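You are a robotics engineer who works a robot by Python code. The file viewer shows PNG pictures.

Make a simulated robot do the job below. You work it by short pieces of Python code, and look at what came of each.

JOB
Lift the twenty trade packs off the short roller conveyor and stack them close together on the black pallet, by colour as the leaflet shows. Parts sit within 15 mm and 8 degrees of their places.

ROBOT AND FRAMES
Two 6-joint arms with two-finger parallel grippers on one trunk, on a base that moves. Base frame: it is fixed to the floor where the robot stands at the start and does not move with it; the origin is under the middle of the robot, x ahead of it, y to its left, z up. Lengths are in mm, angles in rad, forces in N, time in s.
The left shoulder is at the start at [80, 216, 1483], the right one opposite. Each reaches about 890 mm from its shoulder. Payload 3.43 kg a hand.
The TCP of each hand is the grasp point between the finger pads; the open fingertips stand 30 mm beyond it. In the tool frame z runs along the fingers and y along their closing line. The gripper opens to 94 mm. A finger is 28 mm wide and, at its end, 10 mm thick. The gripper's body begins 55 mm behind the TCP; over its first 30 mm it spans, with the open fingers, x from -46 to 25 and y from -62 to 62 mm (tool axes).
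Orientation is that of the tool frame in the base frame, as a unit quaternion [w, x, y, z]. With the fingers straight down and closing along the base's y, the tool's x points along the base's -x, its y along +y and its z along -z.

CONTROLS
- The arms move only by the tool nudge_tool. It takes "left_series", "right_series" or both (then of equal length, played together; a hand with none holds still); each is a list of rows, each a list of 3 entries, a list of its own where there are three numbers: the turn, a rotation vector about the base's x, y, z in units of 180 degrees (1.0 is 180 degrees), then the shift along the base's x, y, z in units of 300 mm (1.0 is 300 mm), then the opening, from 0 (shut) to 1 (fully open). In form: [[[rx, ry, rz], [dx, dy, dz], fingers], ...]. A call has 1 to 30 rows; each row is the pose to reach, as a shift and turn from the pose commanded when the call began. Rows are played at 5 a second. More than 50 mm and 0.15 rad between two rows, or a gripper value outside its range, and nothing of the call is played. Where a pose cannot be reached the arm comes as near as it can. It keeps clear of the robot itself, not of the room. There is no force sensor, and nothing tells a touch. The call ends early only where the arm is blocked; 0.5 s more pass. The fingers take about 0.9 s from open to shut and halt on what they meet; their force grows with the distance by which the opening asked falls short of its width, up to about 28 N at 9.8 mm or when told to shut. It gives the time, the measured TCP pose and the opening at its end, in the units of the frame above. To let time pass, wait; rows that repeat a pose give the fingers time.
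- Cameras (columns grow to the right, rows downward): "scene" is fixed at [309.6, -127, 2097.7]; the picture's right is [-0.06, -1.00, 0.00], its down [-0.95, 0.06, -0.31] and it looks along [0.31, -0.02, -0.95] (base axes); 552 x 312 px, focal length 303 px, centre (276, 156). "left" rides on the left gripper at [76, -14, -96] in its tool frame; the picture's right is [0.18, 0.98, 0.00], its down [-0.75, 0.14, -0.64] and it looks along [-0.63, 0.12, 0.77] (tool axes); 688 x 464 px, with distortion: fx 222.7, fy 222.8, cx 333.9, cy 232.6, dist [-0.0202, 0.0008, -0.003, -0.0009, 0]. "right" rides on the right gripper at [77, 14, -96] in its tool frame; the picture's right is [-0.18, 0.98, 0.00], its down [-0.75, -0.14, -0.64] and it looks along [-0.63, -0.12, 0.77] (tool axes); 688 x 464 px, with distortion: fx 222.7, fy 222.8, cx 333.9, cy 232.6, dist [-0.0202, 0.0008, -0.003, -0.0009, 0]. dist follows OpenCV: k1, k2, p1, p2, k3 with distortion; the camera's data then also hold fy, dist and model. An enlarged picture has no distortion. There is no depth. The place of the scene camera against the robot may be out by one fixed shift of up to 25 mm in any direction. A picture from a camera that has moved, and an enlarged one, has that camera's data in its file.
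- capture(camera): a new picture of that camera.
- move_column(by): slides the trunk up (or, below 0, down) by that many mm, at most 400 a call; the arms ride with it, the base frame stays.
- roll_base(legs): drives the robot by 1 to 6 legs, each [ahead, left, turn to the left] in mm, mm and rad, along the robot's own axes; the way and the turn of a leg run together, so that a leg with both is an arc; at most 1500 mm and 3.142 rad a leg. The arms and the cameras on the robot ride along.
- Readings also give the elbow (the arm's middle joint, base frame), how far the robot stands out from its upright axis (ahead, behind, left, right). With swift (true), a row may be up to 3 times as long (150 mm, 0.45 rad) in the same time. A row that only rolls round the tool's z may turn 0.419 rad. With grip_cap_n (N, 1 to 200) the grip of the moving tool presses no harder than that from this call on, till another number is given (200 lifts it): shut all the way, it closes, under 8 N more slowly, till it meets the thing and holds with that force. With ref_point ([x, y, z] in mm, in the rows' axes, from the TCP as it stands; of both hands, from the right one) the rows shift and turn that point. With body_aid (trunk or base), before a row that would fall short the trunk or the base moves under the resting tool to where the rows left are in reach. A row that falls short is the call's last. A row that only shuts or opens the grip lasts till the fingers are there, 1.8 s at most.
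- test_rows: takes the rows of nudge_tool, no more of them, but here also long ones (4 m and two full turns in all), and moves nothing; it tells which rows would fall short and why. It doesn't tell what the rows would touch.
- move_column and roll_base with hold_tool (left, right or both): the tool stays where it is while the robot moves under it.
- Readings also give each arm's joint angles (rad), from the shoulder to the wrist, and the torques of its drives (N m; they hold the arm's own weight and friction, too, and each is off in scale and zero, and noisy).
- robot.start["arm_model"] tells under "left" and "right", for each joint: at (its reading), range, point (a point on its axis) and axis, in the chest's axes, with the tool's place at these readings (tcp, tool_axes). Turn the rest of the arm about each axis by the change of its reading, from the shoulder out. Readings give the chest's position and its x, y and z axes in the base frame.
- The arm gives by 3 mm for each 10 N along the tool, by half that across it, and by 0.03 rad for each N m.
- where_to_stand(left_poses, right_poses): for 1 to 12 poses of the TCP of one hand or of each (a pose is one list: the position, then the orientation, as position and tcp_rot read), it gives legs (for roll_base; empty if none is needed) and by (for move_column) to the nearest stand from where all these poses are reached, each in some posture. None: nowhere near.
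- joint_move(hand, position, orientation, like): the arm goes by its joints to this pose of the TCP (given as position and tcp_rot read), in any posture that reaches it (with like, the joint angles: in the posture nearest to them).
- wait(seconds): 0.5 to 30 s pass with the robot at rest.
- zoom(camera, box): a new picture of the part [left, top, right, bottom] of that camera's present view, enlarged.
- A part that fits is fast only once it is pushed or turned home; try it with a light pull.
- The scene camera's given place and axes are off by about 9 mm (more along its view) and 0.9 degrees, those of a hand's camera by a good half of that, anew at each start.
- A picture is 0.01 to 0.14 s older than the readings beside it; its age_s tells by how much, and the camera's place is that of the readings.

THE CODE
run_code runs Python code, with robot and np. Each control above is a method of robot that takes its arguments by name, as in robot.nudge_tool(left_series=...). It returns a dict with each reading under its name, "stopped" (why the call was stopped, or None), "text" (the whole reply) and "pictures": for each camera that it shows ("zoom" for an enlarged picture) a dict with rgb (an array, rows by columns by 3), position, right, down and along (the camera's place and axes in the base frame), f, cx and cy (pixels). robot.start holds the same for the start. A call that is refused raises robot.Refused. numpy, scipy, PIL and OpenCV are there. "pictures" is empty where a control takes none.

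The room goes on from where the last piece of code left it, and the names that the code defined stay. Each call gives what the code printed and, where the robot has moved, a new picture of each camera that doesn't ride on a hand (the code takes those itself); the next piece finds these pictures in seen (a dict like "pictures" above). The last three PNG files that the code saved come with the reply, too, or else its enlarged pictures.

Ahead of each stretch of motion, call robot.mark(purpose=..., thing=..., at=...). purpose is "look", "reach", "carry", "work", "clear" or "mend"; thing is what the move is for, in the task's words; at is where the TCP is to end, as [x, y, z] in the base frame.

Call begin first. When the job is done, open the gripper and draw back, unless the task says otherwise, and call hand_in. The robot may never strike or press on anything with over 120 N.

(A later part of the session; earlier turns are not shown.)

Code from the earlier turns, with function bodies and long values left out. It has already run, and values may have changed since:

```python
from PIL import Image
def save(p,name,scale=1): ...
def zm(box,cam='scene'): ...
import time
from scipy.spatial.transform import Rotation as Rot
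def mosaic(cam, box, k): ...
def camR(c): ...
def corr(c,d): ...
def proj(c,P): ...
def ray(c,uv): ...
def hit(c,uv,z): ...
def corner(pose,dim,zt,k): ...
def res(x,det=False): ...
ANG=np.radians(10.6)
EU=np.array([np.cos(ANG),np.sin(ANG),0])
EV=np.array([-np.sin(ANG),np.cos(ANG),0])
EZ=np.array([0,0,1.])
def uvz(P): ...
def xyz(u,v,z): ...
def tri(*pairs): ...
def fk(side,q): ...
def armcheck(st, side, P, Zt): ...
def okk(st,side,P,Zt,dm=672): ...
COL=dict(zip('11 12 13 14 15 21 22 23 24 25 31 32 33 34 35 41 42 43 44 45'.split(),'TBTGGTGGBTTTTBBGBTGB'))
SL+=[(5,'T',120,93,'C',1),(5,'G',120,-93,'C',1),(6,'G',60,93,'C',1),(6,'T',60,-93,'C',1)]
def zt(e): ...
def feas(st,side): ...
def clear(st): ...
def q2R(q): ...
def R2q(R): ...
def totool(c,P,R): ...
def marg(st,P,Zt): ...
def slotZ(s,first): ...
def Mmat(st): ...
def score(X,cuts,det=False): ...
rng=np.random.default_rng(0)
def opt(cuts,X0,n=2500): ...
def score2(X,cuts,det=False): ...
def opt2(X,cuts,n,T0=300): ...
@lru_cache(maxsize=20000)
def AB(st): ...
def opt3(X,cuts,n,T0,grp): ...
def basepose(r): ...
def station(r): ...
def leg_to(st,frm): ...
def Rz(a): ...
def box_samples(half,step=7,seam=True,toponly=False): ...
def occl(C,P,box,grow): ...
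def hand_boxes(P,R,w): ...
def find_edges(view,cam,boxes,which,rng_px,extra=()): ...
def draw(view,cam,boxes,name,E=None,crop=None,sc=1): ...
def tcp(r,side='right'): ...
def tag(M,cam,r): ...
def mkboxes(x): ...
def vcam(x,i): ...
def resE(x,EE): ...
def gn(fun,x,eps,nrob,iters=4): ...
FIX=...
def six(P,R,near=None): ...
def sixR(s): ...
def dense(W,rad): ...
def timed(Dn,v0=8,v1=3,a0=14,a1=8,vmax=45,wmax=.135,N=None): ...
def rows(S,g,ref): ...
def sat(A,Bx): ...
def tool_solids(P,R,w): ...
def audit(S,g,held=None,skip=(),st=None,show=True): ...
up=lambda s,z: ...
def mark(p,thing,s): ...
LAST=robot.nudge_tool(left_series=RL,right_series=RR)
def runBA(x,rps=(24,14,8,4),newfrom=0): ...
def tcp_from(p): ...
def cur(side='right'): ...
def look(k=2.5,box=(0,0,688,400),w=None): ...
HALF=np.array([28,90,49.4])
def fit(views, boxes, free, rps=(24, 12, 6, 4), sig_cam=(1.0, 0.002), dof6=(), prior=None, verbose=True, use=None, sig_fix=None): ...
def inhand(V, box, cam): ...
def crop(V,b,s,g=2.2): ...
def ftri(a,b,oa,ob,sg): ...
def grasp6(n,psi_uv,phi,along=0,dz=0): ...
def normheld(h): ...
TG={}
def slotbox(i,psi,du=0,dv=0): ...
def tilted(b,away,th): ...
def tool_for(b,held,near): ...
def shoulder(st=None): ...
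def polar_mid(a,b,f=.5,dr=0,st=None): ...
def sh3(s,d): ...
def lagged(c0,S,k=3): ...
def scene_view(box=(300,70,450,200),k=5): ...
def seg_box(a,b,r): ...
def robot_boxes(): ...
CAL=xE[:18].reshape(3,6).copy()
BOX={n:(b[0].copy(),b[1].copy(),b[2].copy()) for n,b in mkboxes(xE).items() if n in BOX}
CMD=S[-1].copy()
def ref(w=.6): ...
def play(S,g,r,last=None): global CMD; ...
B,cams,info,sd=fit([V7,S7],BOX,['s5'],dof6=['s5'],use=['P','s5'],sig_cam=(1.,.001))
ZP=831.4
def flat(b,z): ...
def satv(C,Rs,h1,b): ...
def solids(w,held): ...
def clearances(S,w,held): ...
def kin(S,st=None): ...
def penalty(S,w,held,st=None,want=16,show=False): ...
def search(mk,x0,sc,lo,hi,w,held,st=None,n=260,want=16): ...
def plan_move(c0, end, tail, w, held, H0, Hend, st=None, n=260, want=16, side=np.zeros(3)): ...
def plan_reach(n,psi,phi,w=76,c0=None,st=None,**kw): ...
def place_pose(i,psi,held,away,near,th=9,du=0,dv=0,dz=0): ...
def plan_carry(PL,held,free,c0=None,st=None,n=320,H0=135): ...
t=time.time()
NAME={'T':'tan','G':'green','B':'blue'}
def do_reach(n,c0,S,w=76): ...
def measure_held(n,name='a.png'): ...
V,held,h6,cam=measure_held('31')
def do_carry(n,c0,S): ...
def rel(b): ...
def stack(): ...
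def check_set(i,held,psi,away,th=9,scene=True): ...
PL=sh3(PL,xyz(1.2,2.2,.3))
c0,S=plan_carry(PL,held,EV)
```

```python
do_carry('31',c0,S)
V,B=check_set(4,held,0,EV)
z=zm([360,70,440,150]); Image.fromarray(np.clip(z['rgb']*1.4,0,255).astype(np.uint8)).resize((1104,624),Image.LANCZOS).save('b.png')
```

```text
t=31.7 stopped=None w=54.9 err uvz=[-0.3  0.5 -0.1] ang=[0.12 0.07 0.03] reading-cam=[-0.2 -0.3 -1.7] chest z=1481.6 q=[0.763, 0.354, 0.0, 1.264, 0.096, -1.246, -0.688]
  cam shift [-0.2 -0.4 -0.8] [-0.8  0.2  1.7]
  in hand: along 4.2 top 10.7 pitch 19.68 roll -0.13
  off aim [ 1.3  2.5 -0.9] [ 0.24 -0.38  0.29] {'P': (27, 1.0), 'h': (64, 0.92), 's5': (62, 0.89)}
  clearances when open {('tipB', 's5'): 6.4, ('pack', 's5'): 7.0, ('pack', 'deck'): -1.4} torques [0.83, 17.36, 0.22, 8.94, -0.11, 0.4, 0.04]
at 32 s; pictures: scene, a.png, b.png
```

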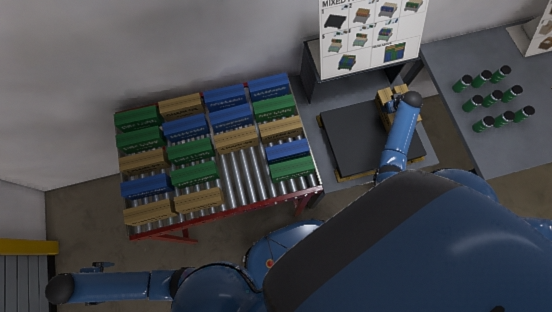

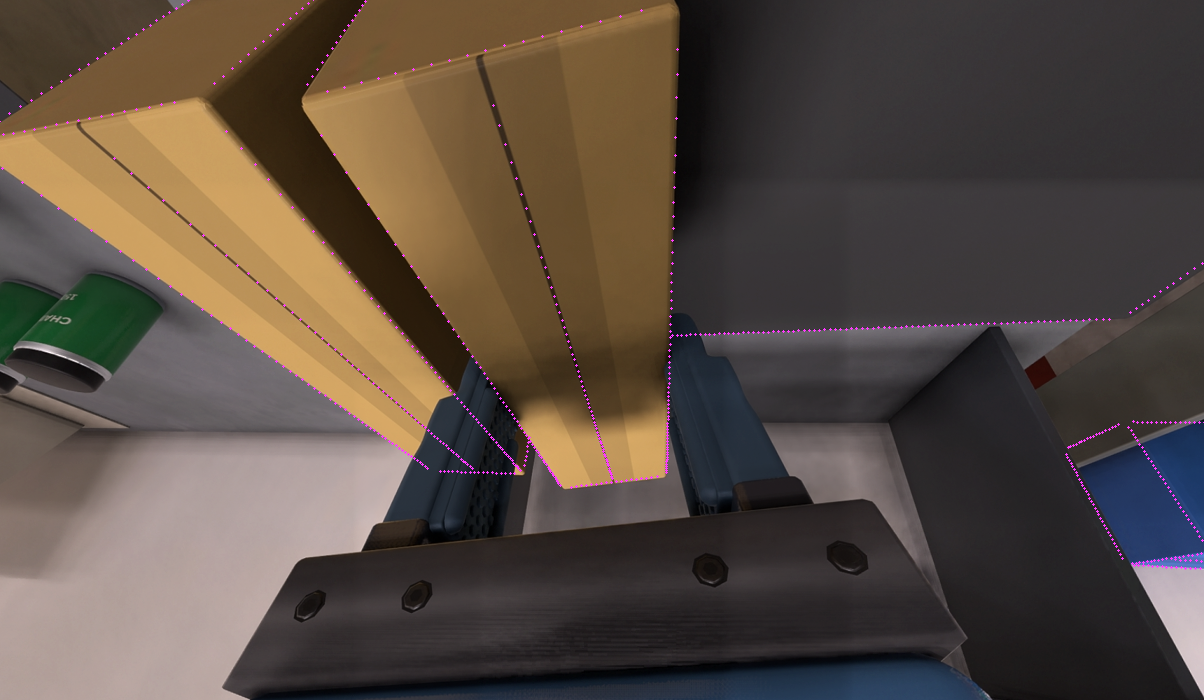

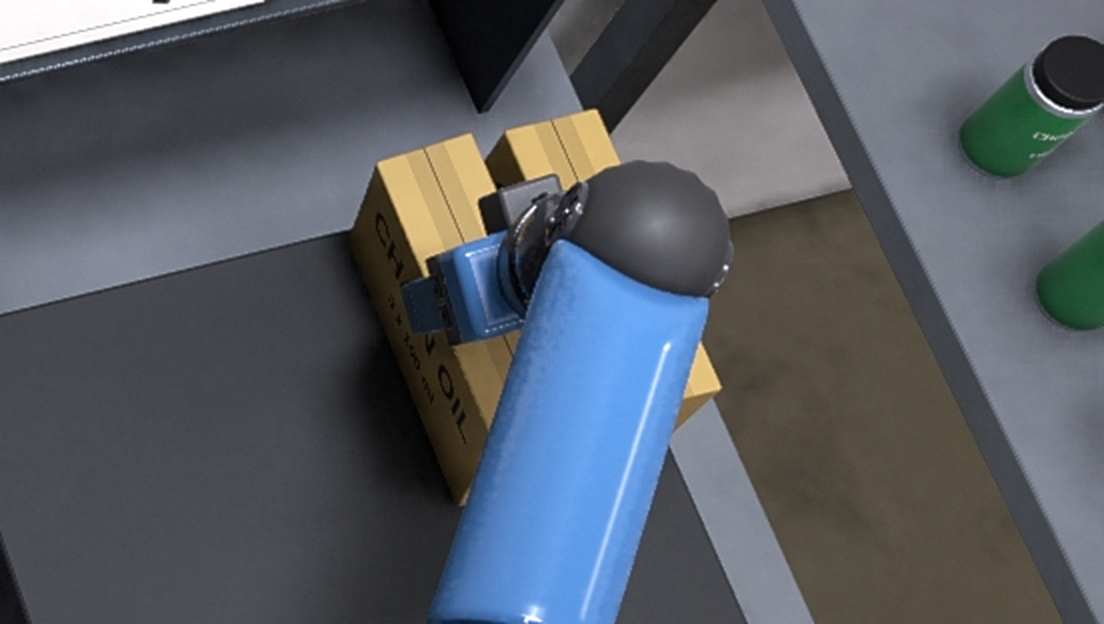

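```python
def do_clear(n,w=61,rise=50,d=np.zeros(3)):
    c0=CMD.copy(); E_=sh3(up(c0,rise),d)
    S=np.r_[c0[None],timed(dense([c0,up(c0,26),E_],[10]),v0=4,a0=5,v1=8,a1=12)]
    mark('clear',f'{NAME[COL[n]]} trade pack on the pallet',E_); return play(S,w,c0)
def report():
    for n in stack():
        i=int(n[1:]); r=rel(BOX[n]); print(f'  {n}: du {r[0]-TG[i][0]:+.1f} dv {r[1]-TG[i][1]:+.1f} yaw {r[2]:+.1f}',end=';')
    print()
def measure_placed(i,psi,free=None,scene=True,name='a.png'):
    n=f's{i}'; BOX[n]=slotbox(i,psi); V=look(); views=[V]+([scene_view()] if scene else [])
    free=free or [n]; B,cams,info,sd=fit(views,BOX,free,use=['P']+stack(),sig_cam=(1.2,.0015),rps=(40,20,10,5,4))
    for m in free: BOX[m]=B[m]
    B6,_,info6,sd6=fit(views,BOX,[n],dof6=[n],use=['P']+stack(),sig_cam=(1.2,.0015),rps=(8,4),verbose=False)
    print('  6dof',uvz(B6[n][0]-BOX[n][0]).round(1),np.degrees(uvz(Rot.from_matrix(B6[n][1]@BOX[n][1].T).as_rotvec())).round(1),info); report()
    draw(V,cams[0],BOX,name,sc=.6)
    if scene: draw(views[1],cams[1],BOX,'b.png',sc=1.2)
    return views,cams
do_clear('31'); vs,cams=measure_placed(4,0,['s4','s5'])
```

```text
t=33.9 stopped=None w=60.8 err uvz=[-2.6  0.5 -2.3] ang=[ 0.18 -0.02 -0.05] reading-cam=[ 0.6 -0.1  0.1] chest z=1481.6 q=[0.764, 0.353, 0.0, 1.419, 0.093, -1.4, -0.672]
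  cam shift [ 1.  -1.3  1.2] [ 0.6  0.5 -0.3]
  cam shift [-0.1  0.2  0.1] [0.2 0.3 0.2]
  6dof [ 0.1 -0.8 -0.3] [-1. -0.  0.] {'P': (144, 0.98), 's5': (68, 0.9), 's4': (82, 0.74)}
  s5: du +0.1 dv +0.6 yaw -0.1;  s4: du +1.0 dv -4.5 yaw +0.0;
at 34 s; pictures: scene, a.png, b.png
```

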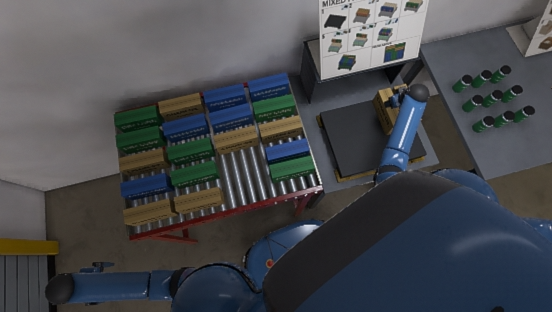

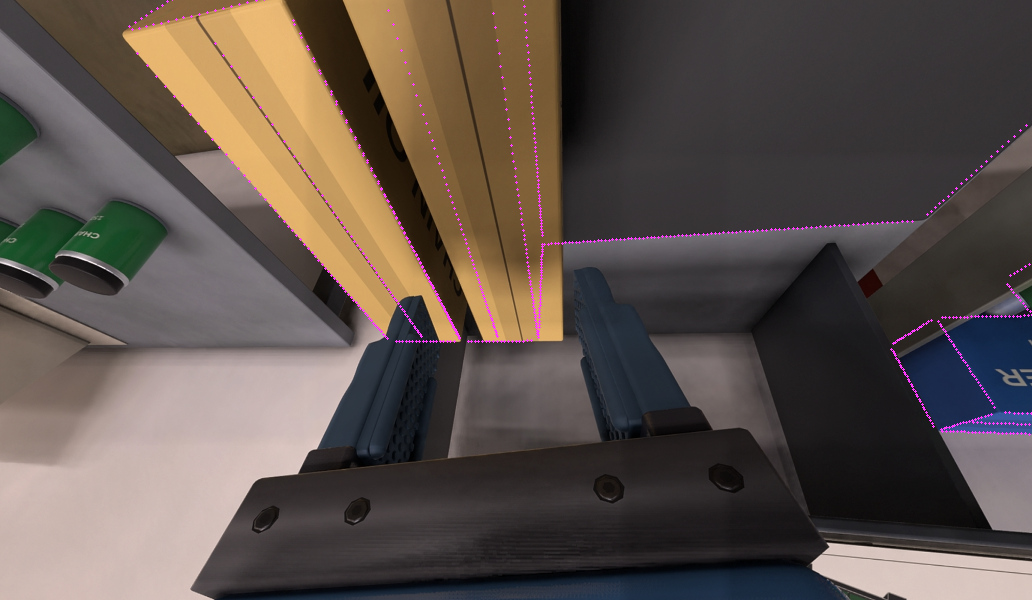

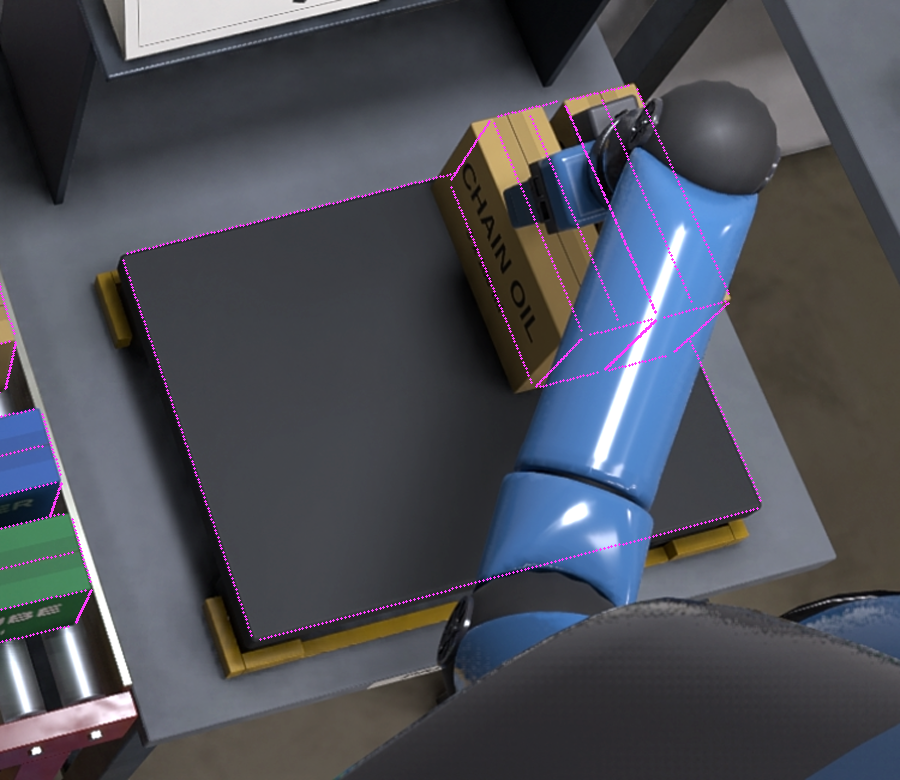

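```python
def multistart(views,n,base,offs,use):
    best=None
    for o in offs:
        Bx=dict(BOX); Bx[n]=(base[0]+o,base[1],base[2]); B,cams,info,sd=fit(views,Bx,[n],use=use,sig_cam=(1.2,.0015),rps=(16,8,4),verbose=False)
        sc=info[n][0]*info[n][1] if n in info else 0
        if best is None or sc>best[0]: best=(sc,B[n],cams,info)
    return best
b=multistart(vs,'s4',slotbox(4,0),[EV*d for d in (0,4,8,12,16)],['P','s4','s5']); BOX['s4']=b[1]; print(b[3]); report()
B6,cams,info6,sd6=fit(vs,BOX,['s4'],dof6=['s4'],use=['P']+stack(),sig_cam=(1.2,.0015),rps=(12,8,4))
print('  6dof',uvz(B6['s4'][0]-BOX['s4'][0]).round(1),np.degrees(uvz(Rot.from_matrix(B6['s4'][1]@BOX['s4'][1].T).as_rotvec())).round(1),info6)
draw(vs[0],cams[0],B6,'a.png',sc=.8); draw(vs[1],cams[1],B6,'b.png',sc=1.4)
```

```text
{'P': (148, 0.95), 's4': (106, 1.0), 's5': (72, 0.92)}
  s5: du +0.1 dv +0.6 yaw -0.1;  s4: du +0.6 dv +12.0 yaw +0.0;
  cam shift [ 1.1 -1.4  0.9] [ 0.8  0.6 -0.5]
  cam shift [-0.1  0.2  0.1] [0.2 0.2 0.1]
  6dof [-0.3  0.   0.1] [-0.1 -0.3  0.1] {'P': (147, 0.95), 's5': (72, 0.9), 's4': (106, 1.0)}
at 34 s; pictures: a.png, b.png
```

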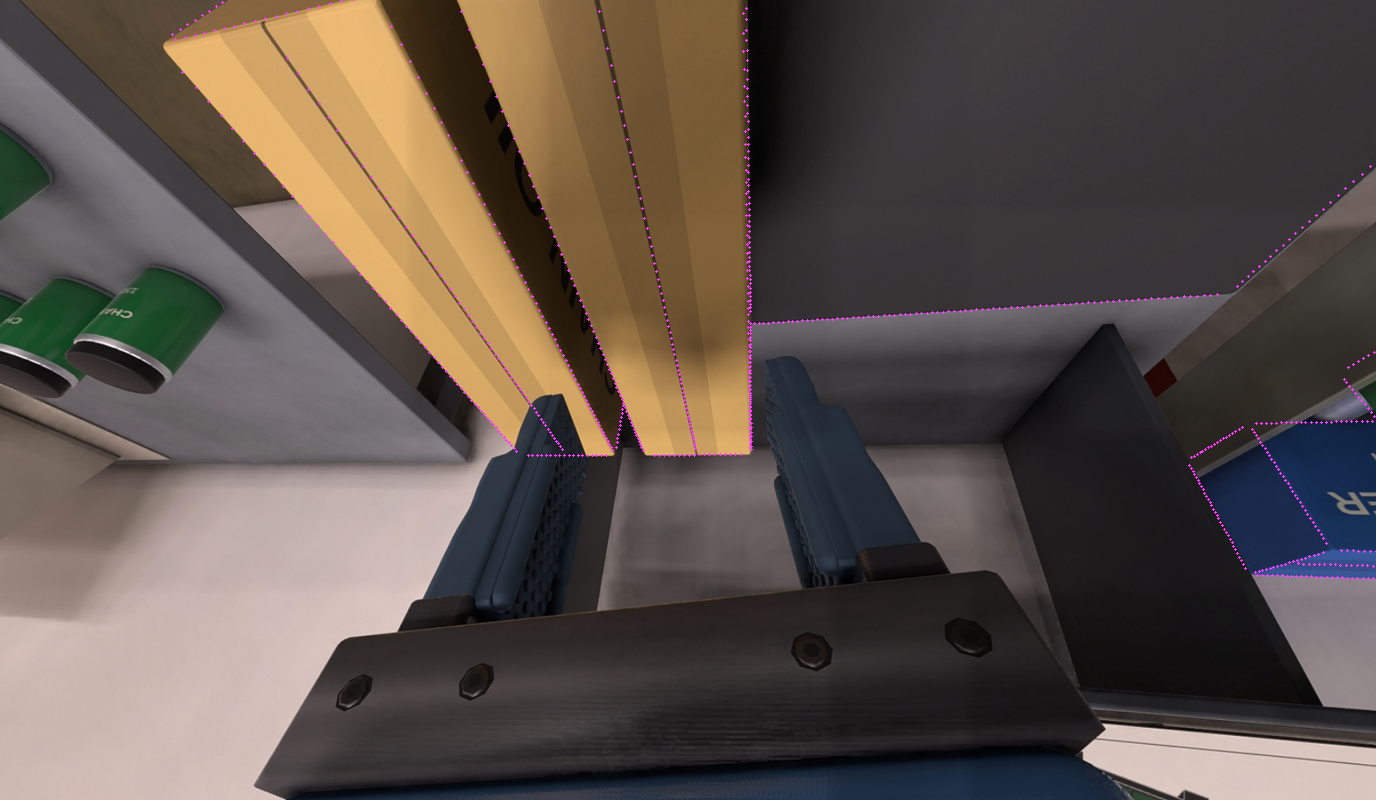

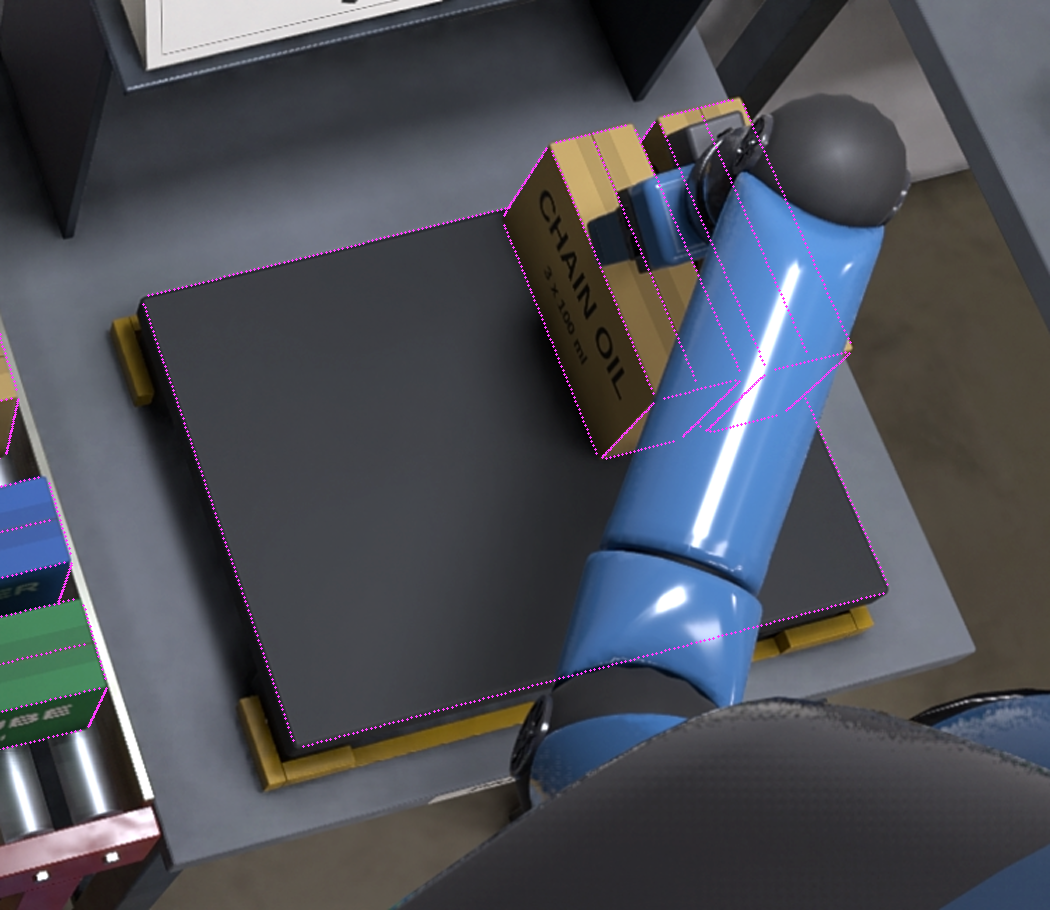

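```python
def ideal_held(phi):
    s=np.r_[0,0,0,np.pi/2,0,phi]; R=sixR(s); c=np.array([0,17.5*np.sin(phi),-(HALF[2]+14*np.sin(phi)+3*np.cos(phi)+1.8)]); return R.T@c,R.T
def mg(S,st):
    d,y,wp,q4=kin(np.atleast_2d(S),st); return np.minimum(np.minimum(680-d,(1.85-abs(y))*300),(2.0-wp)*250).min()
def options(n,i,stA,stB=None,th=12):
    stB=stB or stA; out=[]
    for phi in np.radians([0,10,15,20,25,30]):
        a=max((mg(np.array([g,up(g,115 if n[0]!='4' else 60)]),stA),int(np.degrees(p))) for p in(np.pi/2,-np.pi/2) for g in [grasp6(n,p,phi)])
        away=None if i in(5,10,11,19) else (EV if SL[i][4]=='L' else -EU)
        b=max((mg(np.array([g,up(g,45)]),stB),int(np.degrees(p))) for p in((0,np.pi) if SL[i][4]=='L' else(np.pi/2,-np.pi/2)) for g in [place_pose(i,p,ideal_held(phi),away,ANG,th)])
        out.append(f'{np.degrees(phi):.0f}:{a[0]:.0f}({a[1]})/{b[0]:.0f}({b[1]})')
    print(n,'->',i,'  '.join(out))
st=station(LAST)
for n,i in (('43',3),('33',3),('21',2),('11',1),('43',0),('42',7),('41',9),('22',8),('34',6)): options(n,i,st)
```

```text
43 -> 3 0:48(90)/71(180)  10:56(90)/99(0)  15:58(90)/110(0)  20:59(90)/120(0)  25:57(90)/128(0)  30:55(90)/134(0)
33 -> 3 0:-29(90)/71(180)  10:-11(90)/99(0)  15:-4(90)/110(0)  20:1(90)/120(0)  25:5(90)/128(0)  30:7(90)/134(0)
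21 -> 2 0:-39(90)/73(180)  10:-9(90)/104(0)  15:4(90)/122(0)  20:15(90)/140(0)  25:25(90)/149(0)  30:33(90)/155(0)
11 -> 1 0:-203(90)/62(180)  10:-170(90)/95(0)  15:-155(90)/114(0)  20:-142(90)/136(0)  25:-130(90)/159(0)  30:-119(90)/170(0)
43 -> 0 0:48(90)/53(180)  10:56(90)/87(0)  15:58(90)/107(0)  20:59(90)/129(0)  25:57(90)/153(0)  30:55(90)/177(0)
42 -> 7 0:34(90)/74(90)  10:46(90)/102(-90)  15:52(90)/118(-90)  20:58(90)/133(-90)  25:64(90)/149(-90)  30:70(90)/165(-90)
41 -> 9 0:23(90)/62(90)  10:40(90)/95(-90)  15:48(90)/113(-90)  20:56(90)/132(-90)  25:63(90)/152(-90)  30:70(90)/171(-90)
22 -> 8 0:-88(90)/72(90)  10:-61(90)/99(-90)  15:-49(90)/111(-90)  20:-39(90)/120(-90)  25:-30(90)/126(-90)  30:-23(90)/129(-90)
34 -> 6 0:-110(90)/72(90)  10:-94(90)/92(-90)  15:-88(90)/100(-90)  20:-84(90)/107(-90)  25:-80(90)/112(-90)  30:-78(90)/115(-90)
at 34 s; pictures: none, as the robot has not moved
```

```python
def push_pose(i,psi,held,away,near,face,th=12,du=0,dv=0,gap=0):
    # pose with the held pack's inner bottom edge 'gap' from the plane 'face' (a point on it), leaning th, pivot edge on the support
    b=slotbox(i,psi,du,dv); t_=np.radians(th); sh_=(face-b[0])@away+gap+2*HALF[0]*np.cos(t_)-HALF[0]
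    return tool_for(tilted((b[0]+away*sh_,b[1],b[2]),away,t_),held,near)
def face_of(b,away): return b[0]+away*(abs(away@b[1])@b[2])
def plan_carry_to(end,held,free,c0=None,st=None,n=320,H0=135):
    c0=ref() if c0 is None else c0
    Dn,x=plan_move(c0,end,[sh3(end,EZ*14+free*9)],55,held,H0,70,st,n,side=free); S=timed(Dn,v0=3,a0=11,v1=4,a1=8)
    print(' carry',len(S),x.round(2)); penalty(lagged(c0,S),55,held,st,show=True); return c0,S
c0,S=plan_reach('43',np.pi/2,np.radians(15),dz=.5); do_reach('43',c0,S)
V,held,h6,cam=measure_held('43')
```

```text
reach 43 17 [  2.    55.32 -25.23 -75.48  61.62   1.    15.43 168.75  36.61   0.     0.04  -0.03  -0.25]
  pen=0.0 d<=621 wrist<=1.81 yaw -0.76..0.09 near: [(9.6, 'finA', '43', 99), (9.6, 'finB', '43', 99), (9.8, 'tipA', '43', 94), (9.8, 'tipB', '43', 96)]
 t=38.8 stopped=None w=54.8 err uvz=[2.3 1.3 0.2] ang=[-0.08  0.16 -0.09] reading-cam=[-0.3 -1.1 -0.4] chest z=1481.6 q=[-0.086, 0.464, 0.0, 1.072, 0.257, -1.487, -1.382]
  cam shift [-1.2 -1.5  0. ] [-1.6  0.6  0. ]
  3dof: lateral 0.3 along 5.2 top below tcp 8.4 pitch 14.81 yaw 0.02 roll 0.15
  6dof: lateral -0.2 along 4.0 top below tcp 10.0 pitch 14.92 yaw -0.00 roll 0.35
  moved [0.7 0.3 0. ] (46, 0.61) (47, 0.89)
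at 39 s; pictures: scene, a.png
```

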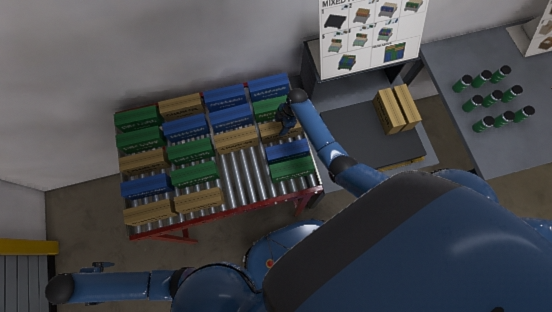

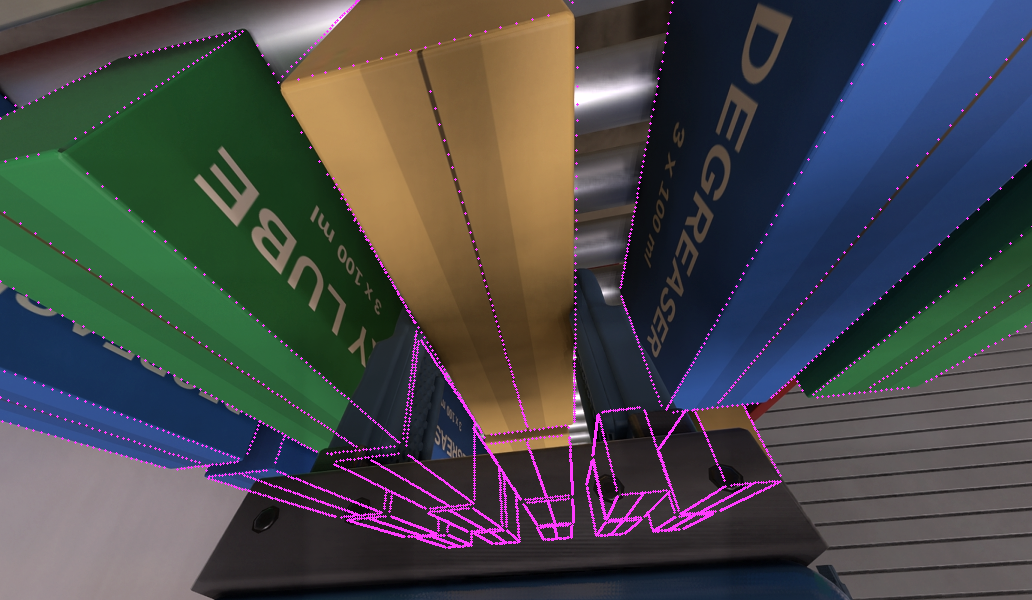

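```python
def clean(h,h6):
    f=lambda hh:np.array([hh[0]@hh[1][:,1],-hh[0]@hh[1][:,2]-HALF[2],np.arcsin(hh[1][2,1])])
    a,b=f(h),f(h6); al=b[0]; top=b[1]-.6 if abs(a[1]-b[1])>2.5 else .35*a[1]+.65*b[1]-.2; phi=(a[2]+b[2])/2
    R=sixR(np.r_[0,0,0,np.pi/2,0,phi]); return R.T@np.array([0,al,-HALF[2]-top]),R.T
def tcpv(V,cam):
    c0_=corr(V,CAL[2]); Rc=camR(cam).T@camR(c0_); P,R=V['tcp']
    return six(cam['position']+Rc@(P-c0_['position']),Rc@R,near=basepose(LAST)[2])
def vref(V,cam,w=.8):
    s=tcpv(V,cam); d=s-CMD; d[3]=(d[3]+np.pi)%(2*np.pi)-np.pi
    if np.linalg.norm(d[:3])>6 or abs(d[3:]).max()>.02: return s
    return s-d*np.r_[[1-w]*3,[.5]*3]
held=clean(held,h6); c0=vref(V,cam); print(uvz((c0-CMD)[:3])); del BOX['43']
PRE=up(push_pose(3,0,held,EV,ANG,face_of(BOX['s4'],EV),gap=6),6)
c0,S=plan_carry_to(PRE,held,EV,c0); do_carry('43',c0,S)
def look_pre(held,name='a.png'):
    V=look(); P_,R_=V['tcp']; Bx=dict(BOX); Bx['h']=(P_+R_@held[0],R_@held[1],HALF)
    B,cams,info,sd=fit([V],Bx,['h'],dof6=['h'],use=['P','h']+stack(),sig_cam=(1.8,.002),rps=(20,10,5,4))
    c,R=normheld(inhand(V,B['h'],cams[0])); print(f'  in hand: along {c@R[:,1]:.1f} top {-c@R[:,2]-HALF[2]:.1f} pitch {np.degrees(np.arcsin(R[2,1])):.2f} yaw {np.degrees(R[1,1]):.2f} roll {np.degrees(R[1,2]):.2f}',info)
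    r=vref(V,cams[0],.9); print('  seen - aim',uvz((r-CMD)[:3]).round(1),np.degrees((r-CMD)[3:]).round(2)); draw(V,cams[0],B,name,sc=.6); return r
c0=look_pre(held)
```

```text
[ 0.886 -0.267  0.06 ]
 carry 18 [ 97.16   9.58   2.7   39.48  63.59   0.97  78.9   77.04 120.44  13.19  -0.    -0.    -0.  ]
  pen=2.9 d<=622 wrist<=1.80 yaw -0.58..0.09 near: [(-1.0, 'pack', 'conv', 0), (6.0, 'pack', 'deck', 100), (6.0, 'pack', 's4', 100), (6.1, 'pack', 'stop', 7)]
 t=42.9 stopped=None w=54.8 err uvz=[-0.3 -1.5  1.2] ang=[0.3  0.09 0.38] reading-cam=[ 1.7  2.  -1.8] chest z=1482.6 q=[0.585, 0.255, 0.0, 1.436, -0.059, -1.361, -0.496]
  cam shift [ 0.5 -0.8 -2.2] [ 0.1  0.8 -1.5]
  in hand: along 5.6 top 10.0 pitch 14.50 yaw 0.13 roll 0.01 {'P': (35, 1.0), 'h': (58, 0.95), 's5': (81, 0.83), 's4': (62, 0.69)}
  seen - aim [ 0.2 -2.2 -0.8] [0.11 0.07 0.2 ]
at 43 s; pictures: scene, a.png
```

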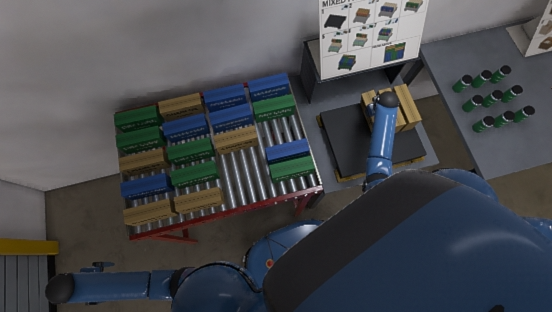

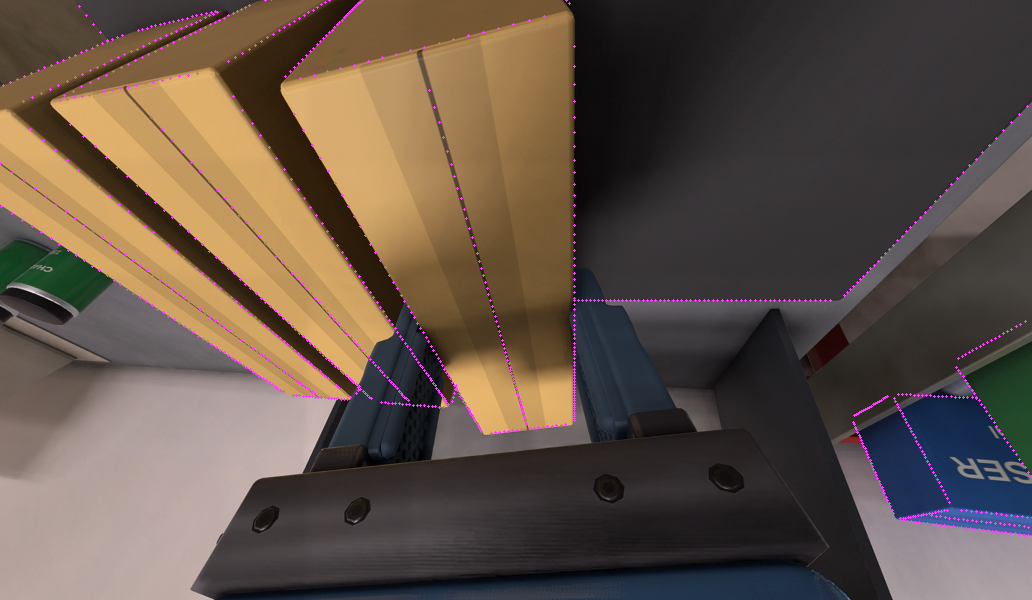

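```python
def do_push_set(n,c0,END,away,back=0,thing=None):
    W=[c0,sh3(END,EZ*2.5+away*max(2,((c0-END)[:3]@away)*.6)),sh3(END,EZ*2),sh3(END,-EZ*.5+away*back)]
    S=timed(dense(W,[3,1]),v0=3,a0=3,v1=1.5,a1=2,vmax=5,wmax=.05)
    mark('carry',f'{NAME[COL[n]]} trade pack close up to its neighbour on the pallet',S[-1]); print(' push rows',len(S)); return play(S,0,c0)
want=slotbox(4,0); END=push_pose(3,0,held,EV,ANG,face_of(want,EV))
do_push_set('43',c0,END,EV); print(LAST['right_joint torques'])
BOX['s4']=want
V=look(); P_,R_=V['tcp']; Bx=dict(BOX); Bx['h']=(P_+R_@held[0],R_@held[1],HALF); Sv=scene_view()
B,cams,info,sd=fit([V,Sv],Bx,['h','s4'],dof6=['h','s4'],use=['P','h']+stack(),sig_cam=(1.8,.002),rps=(20,10,5,4)); print(info)
print('s4',uvz(B['s4'][0]-want[0]),np.degrees(uvz(Rot.from_matrix(B['s4'][1]@want[1].T).as_rotvec())))
c,R=normheld(inhand(V,B['h'],cams[0])); print(f'  in hand: along {c@R[:,1]:.1f} top {-c@R[:,2]-HALF[2]:.1f} pitch {np.degrees(np.arcsin(R[2,1])):.2f} yaw {np.degrees(R[1,1]):.2f} roll {np.degrees(R[1,2]):.2f}')
BOX['s4']=flat(B['s4'],ZP+HALF[2]); r=tcpv(V,cams[0]); print(uvz((r-CMD)[:3]),{k:round(float(v[0]),1) for k,v in clearances(r[None],60.5,held).items() if v[0]<9})
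draw(V,cams[0],B,'a.png',sc=.7)
```

```text
push rows 5
 t=44.2 stopped=None w=54.8 err uvz=[-0.1  2.4  1.9] ang=[-0.02 -0.01  0.09] reading-cam=[ 0.1 -0.2 -2.9] chest z=1482.6 q=[0.614, 0.278, 0.0, 1.384, -0.056, -1.333, -0.518]
[0.58, 16.32, -0.04, 9.22, -0.34, 0.66, 0.11]
  cam shift [ 0.9 -2.4 -2.5] [-0.   0.4 -0.6]
  cam shift [-0.3  0.5  0.2] [ 0.1  0.  -0.4]
{'P': (152, 0.99), 'h': (73, 0.93), 's5': (131, 0.81), 's4': (70, 0.84)}
s4 [0.582 1.12  0.09 ] [-0.016  0.201 -0.647]
  in hand: along 5.6 top 10.4 pitch 14.86 yaw 0.01 roll 0.38
[ 0.775 -0.044 -0.589] {('tipB', 's4'): 2.2, ('pack', 's4'): -2.1, ('pack', 'deck'): -1.2}
at 44 s; pictures: scene, a.png
```

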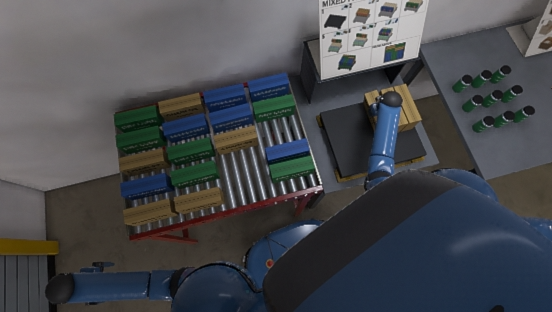

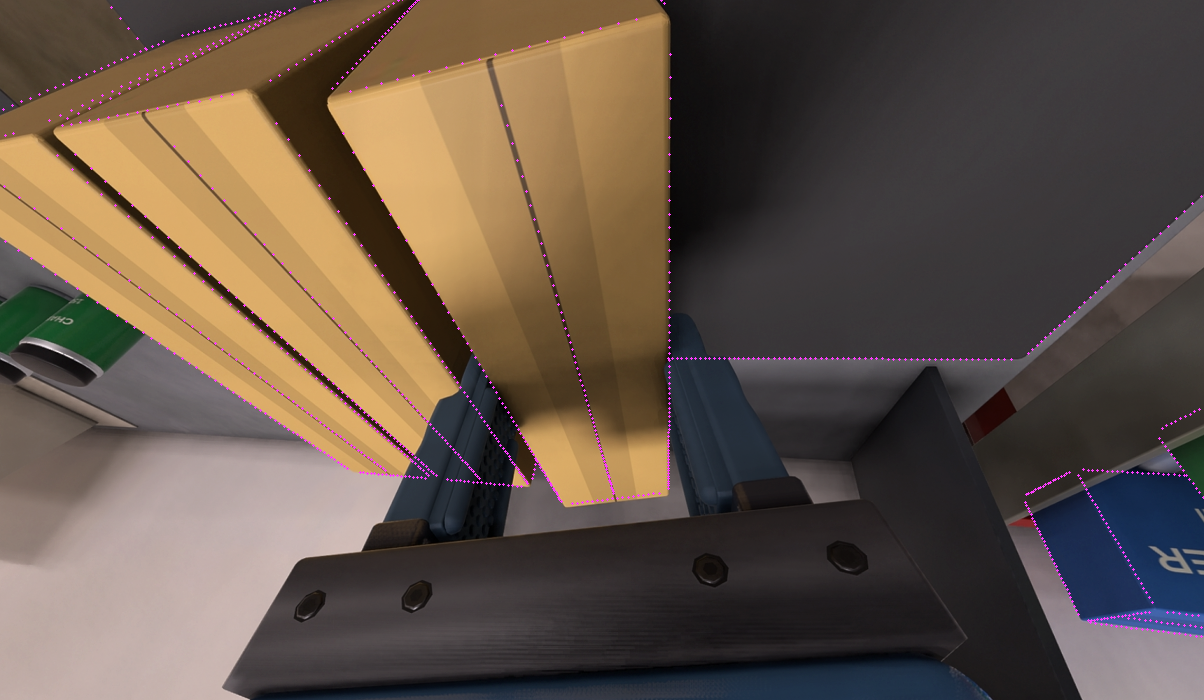

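```python
c0=CMD.copy(); E_=up(c0,-2.2)
mark('carry','tan trade pack close up to its neighbour on the pallet',E_)
play(np.array([E_]),0,c0); print(LAST['right_joint torques'])
V2_=look(); P_,R_=V2_['tcp']; Bx=dict(BOX); Bx['h']=(P_+R_@held[0],R_@held[1],HALF)
B2,cams2,info,sd=fit([V2_],Bx,['h'],dof6=['h'],use=['P','h']+stack(),sig_cam=(1.8,.002),rps=(20,10,5,4)); print(info)
c,R=normheld(inhand(V2_,B2['h'],cams2[0])); print(f'  in hand: along {c@R[:,1]:.1f} top {-c@R[:,2]-HALF[2]:.1f} pitch {np.degrees(np.arcsin(R[2,1])):.2f} yaw {np.degrees(R[1,1]):.2f} roll {np.degrees(R[1,2]):.2f}')
print('camera moved',uvz(cams2[0]['position']-cams[0]['position']),'pack moved',uvz(B2['h'][0]-B['h'][0]))
a=V['rgb'].astype(int);b=V2_['rgb'].astype(int); Image.fromarray(np.clip(128+3*(a-b),0,255).astype(np.uint8)).resize((1204,700)).save('a.png')
```

```text
t=44.5 stopped=None w=54.8 err uvz=[-0.3  2.5  4. ] ang=[-0.02 -0.07  0.09] reading-cam=[ 0.1 -0.2 -2.8] chest z=1482.7 q=[0.614, 0.278, 0.0, 1.384, -0.056, -1.332, -0.517]
[0.86, 15.19, 0.07, 7.16, -0.45, 0.18, 0.12]
  cam shift [ 0.7 -2.1 -2.6] [ 0.8  1.2 -0.7]
{'P': (32, 1.0), 'h': (60, 0.97), 's5': (71, 0.86), 's4': (61, 0.84)}
  in hand: along 5.6 top 10.1 pitch 14.54 yaw 0.10 roll 0.04
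camera moved [-0.412  0.506 -0.245] pack moved [-0.023  0.676  0.194]
at 45 s; pictures: scene, a.png
```

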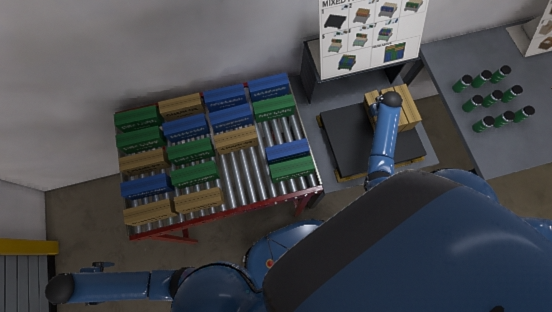

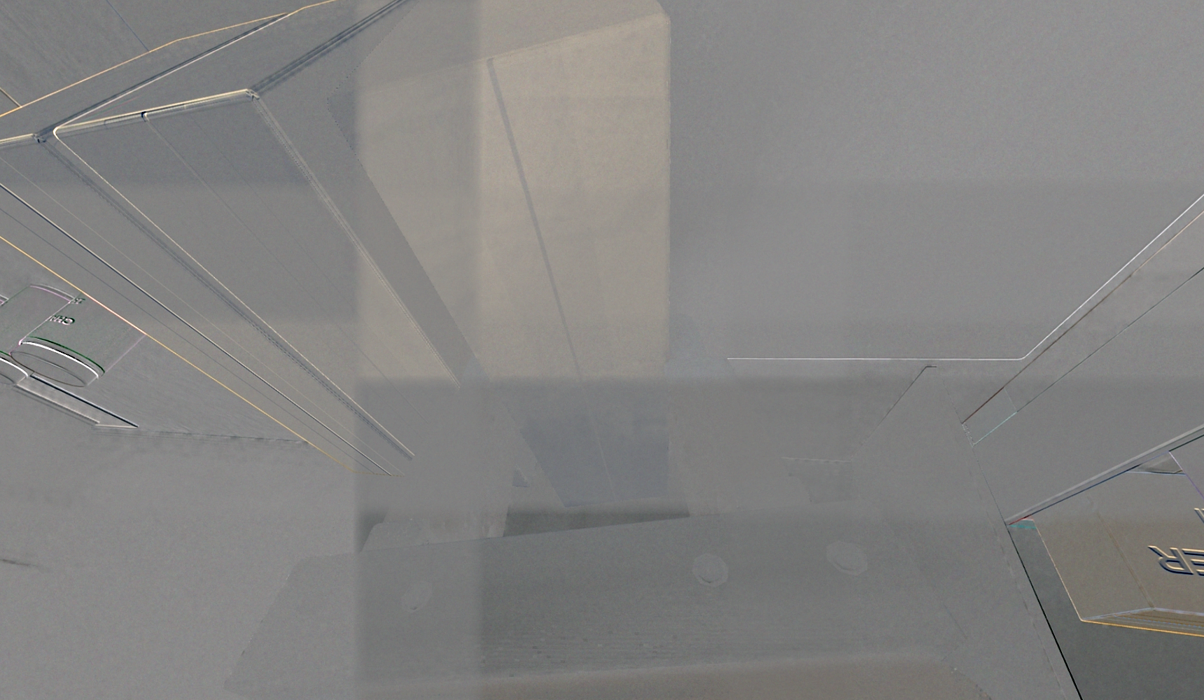

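```python
def measure_placed(i,psi,away,free=(),scene=True,offs=(-4,0,4,8,12)):
    n=f's{i}'; BOX[n]=slotbox(i,psi); V=look(); views=[V]+([scene_view()] if scene else []); use=['P']+stack()
    b=multistart(views,n,slotbox(i,psi),[away*d for d in offs],use); BOX[n]=b[1]
    B,cams,info,sd=fit(views,BOX,[n]+list(free),use=use,sig_cam=(1.5,.002),rps=(10,5,4))
    for m in [n]+list(free): BOX[m]=B[m]
    print('  ',{k:info.get(k) for k in ['P',n]+list(free)}); report()
    draw(V,cams[0],{k:BOX[k] for k in use},'a.png',sc=.6)
    if scene: draw(views[1],cams[1],{k:BOX[k] for k in use},'b.png',sc=1.1)
    return views,cams
do_clear('43',60.5,rise=52); vs,cams=measure_placed(3,0,EV,['s4'])
```

```text
t=46.5 stopped=None w=60.8 err uvz=[-0.8  1.3  2. ] ang=[-0.12 -0.06  0.15] reading-cam=[ 0.2  2.4 -2. ] chest z=1481.4 q=[0.614, 0.284, 0.0, 1.532, -0.056, -1.487, -0.527]
  cam shift [ 0.5 -1.3 -1.5] [0.3 1.  0. ]
  cam shift [-0.3  0.4  0.2] [ 0.1  0.  -0.5]
   {'P': (161, 0.99), 's3': (101, 0.94), 's4': (71, 0.77)}
  s5: du +0.1 dv +0.6 yaw -0.1;  s4: du +0.2 dv +0.5 yaw -0.1;  s3: du +1.3 dv -4.8 yaw -0.2;
at 47 s; pictures: scene, a.png, b.png
```

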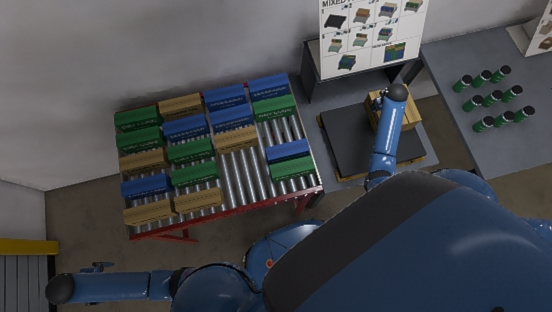

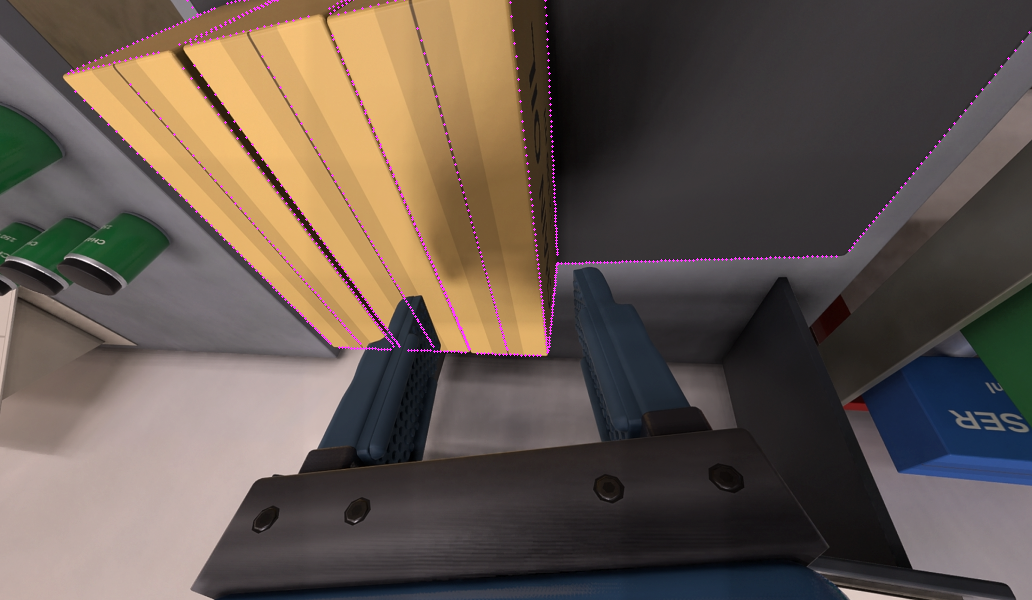

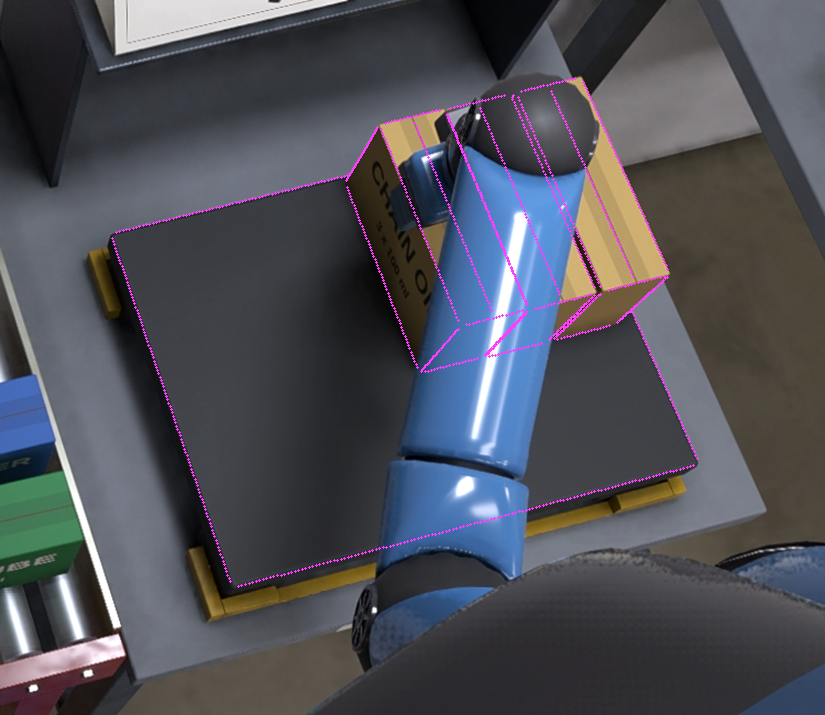

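```python
def pick(n,psi,phi_deg,w=76,c0=None,**kw):
    c0,S=plan_reach(n,psi,np.radians(phi_deg),w=w,c0=c0,dz=.5,**kw)
    if len(S)>29: raise RuntimeError('too long')
    do_reach(n,c0,S,w); V,h,h6,cam=measure_held(n,'c.png')
    assert 53<LAST['right_gripper_width']<56.3,'grip width'
    r=vref(V,cam); print('  seen - aim',uvz((r-CMD)[:3]).round(1)); del BOX[n]; return clean(h,h6),r
def plan_set(i,psi,held,away,free,c0,du=0,dv=0,press=2.8,th=12,H0=135,st=None,n=360):
    PL=place_pose(i,psi,held,away,psi+ANG,th,du,dv); tail=[sh3(PL,EZ*28+free*11),sh3(PL,EZ*8+free*1.)]
    Dn,x=plan_move(c0,PL,tail,55,held,H0,70,st,n,side=free); Dn=np.r_[Dn,[up(PL,-z) for z in np.linspace(.5,press,4)]]
    S=timed(Dn,v0=3,a0=11,v1=2,a1=5.5); print(' carry',len(S),x.round(2)); penalty(lagged(c0,S)[:-7],55,held,st,show=True); return S
def check_set(i,held,psi,away,th=12,du=0,dv=0):
    V=look(); P_,R_=V['tcp']; Bx=dict(BOX); Bx['h']=(P_+R_@held[0],R_@held[1],HALF)
    B,cams,info,sd=fit([V],Bx,['h'],dof6=['h'],use=['P','h']+stack(),sig_cam=(1.8,.002),rps=(20,10,5,4))
    w=slotbox(i,psi,du,dv); w=tilted(w,away,np.radians(th)) if away is not None else w
    c,R=normheld(inhand(V,B['h'],cams[0])); r=tcpv(V,cams[0]); Rt=sixR(r); hb=(r[:3]+Rt@held[0],Rt@held[1])
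    print(f'  in hand: along {c@R[:,1]:.1f} top {-c@R[:,2]-HALF[2]:.1f} pitch {np.degrees(np.arcsin(R[2,1])):.2f} roll {np.degrees(R[1,2]):.2f}')
    print('  off aim',uvz(hb[0]-w[0]).round(1),np.degrees(uvz(Rot.from_matrix(hb[1]@w[1].T).as_rotvec())).round(2),'pressed by',round(r[2]-CMD[2],1),info)
    print('  clearances when open',{k:round(float(v[0]),1) for k,v in clearances(r[None],60.5,held).items() if v[0]<9}, 'torques',LAST['right_joint torques'])
    draw(V,cams[0],B,'c.png',sc=.6); return r[2]-CMD[2],uvz(hb[0]-w[0])
held,c0=pick('21',np.pi/2,25,c0=vref(vs[0],cams[0]))
S=plan_set(2,0,held,EV,EV,c0,dv=-3)
```

```text
reach 21 24 [  2.    30.87   2.47 -67.74  32.56   1.    17.53  41.93  90.49  38.78  -0.08   0.09   0.22]
  pen=0.0 d<=654 wrist<=1.73 yaw -0.62..0.91 near: [(9.6, 'finA', '21', 99), (9.6, 'finB', '21', 99), (9.8, 'tipA', '21', 96), (9.8, 'tipB', '21', 98)]
 t=53.3 stopped=None w=54.9 err uvz=[ 0.5  3.  -0.8] ang=[ 0.04 -0.31  0.01] reading-cam=[ 0.6  0.  -1.2] chest z=1481.4 q=[-0.911, 0.614, 0.0, 0.785, 0.244, -1.028, -0.613]
  cam shift [ 0.2 -0.4  1.1] [-0.2 -0.7  0.2]
  3dof: lateral 0.7 along 3.4 top below tcp 10.6 pitch 25.01 yaw -0.26 roll -0.30
  6dof: lateral 0.6 along 4.1 top below tcp 12.0 pitch 24.74 yaw -0.08 roll -0.62
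  moved [ 0.1 -1.3  0. ] (56, 0.55) (63, 0.92)
  seen - aim [0.4 2.1 0.2]
 carry 26 [111.78  63.96 -15.46  57.26  33.8    1.   228.19 135.41  63.17  80.6   -0.     0.06   0.16]
  pen=0.9 d<=655 wrist<=1.66 yaw -0.52..0.91 near: [(-1.1, 'pack', 'conv', 0), (2.7, 'pack', 'deck', 100), (8.5, 'pack', 's3', 100)]
at 53 s; pictures: scene, c.png
```

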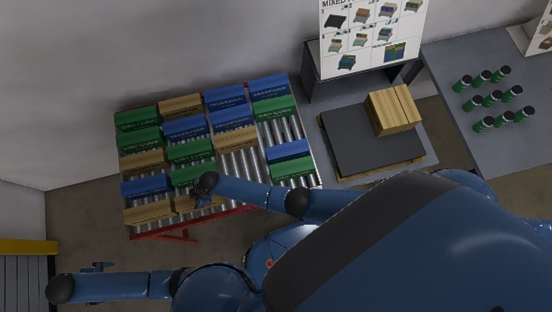

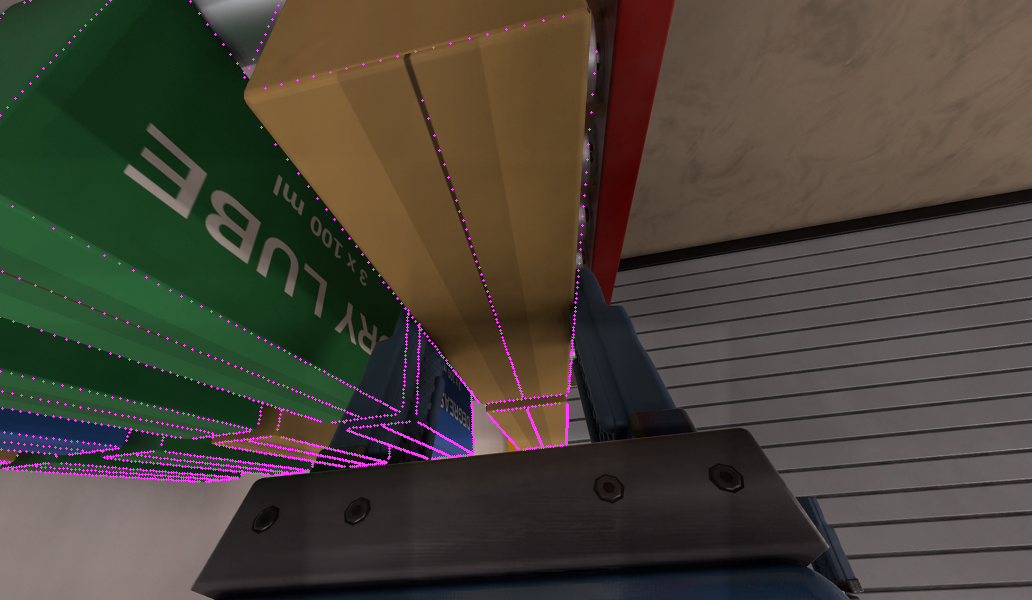

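```python
do_carry('21',c0,S); pr,off=check_set(2,held,0,EV,dv=-3)
```

```text
t=58.9 stopped=None w=54.9 err uvz=[-1.3 -1.8  3.2] ang=[0.15 0.18 0.07] reading-cam=[-0.6  2.5 -1.6] chest z=1481.5 q=[0.524, 0.115, 0.0, 1.571, -0.003, -1.208, -0.454]
  cam shift [ 0.4 -0.6 -1. ] [-0.5 -0.7 -1.6]
  in hand: along 4.0 top 12.6 pitch 24.97 roll -0.09
  off aim [-0.8 -2.  -0.7] [ 0.28 -0.06  0.16] pressed by 2.1 {'P': (32, 1.0), 'h': (70, 1.0), 's5': (62, 0.94), 's4': (71, 0.82), 's3': (66, 0.67)}
  clearances when open {('pack', 's3'): 5.7, ('pack', 'deck'): -0.7} torques [0.57, 12.72, 0.07, 7.58, -0.21, 0.23, 0.06]
at 59 s; pictures: scene, c.png
```

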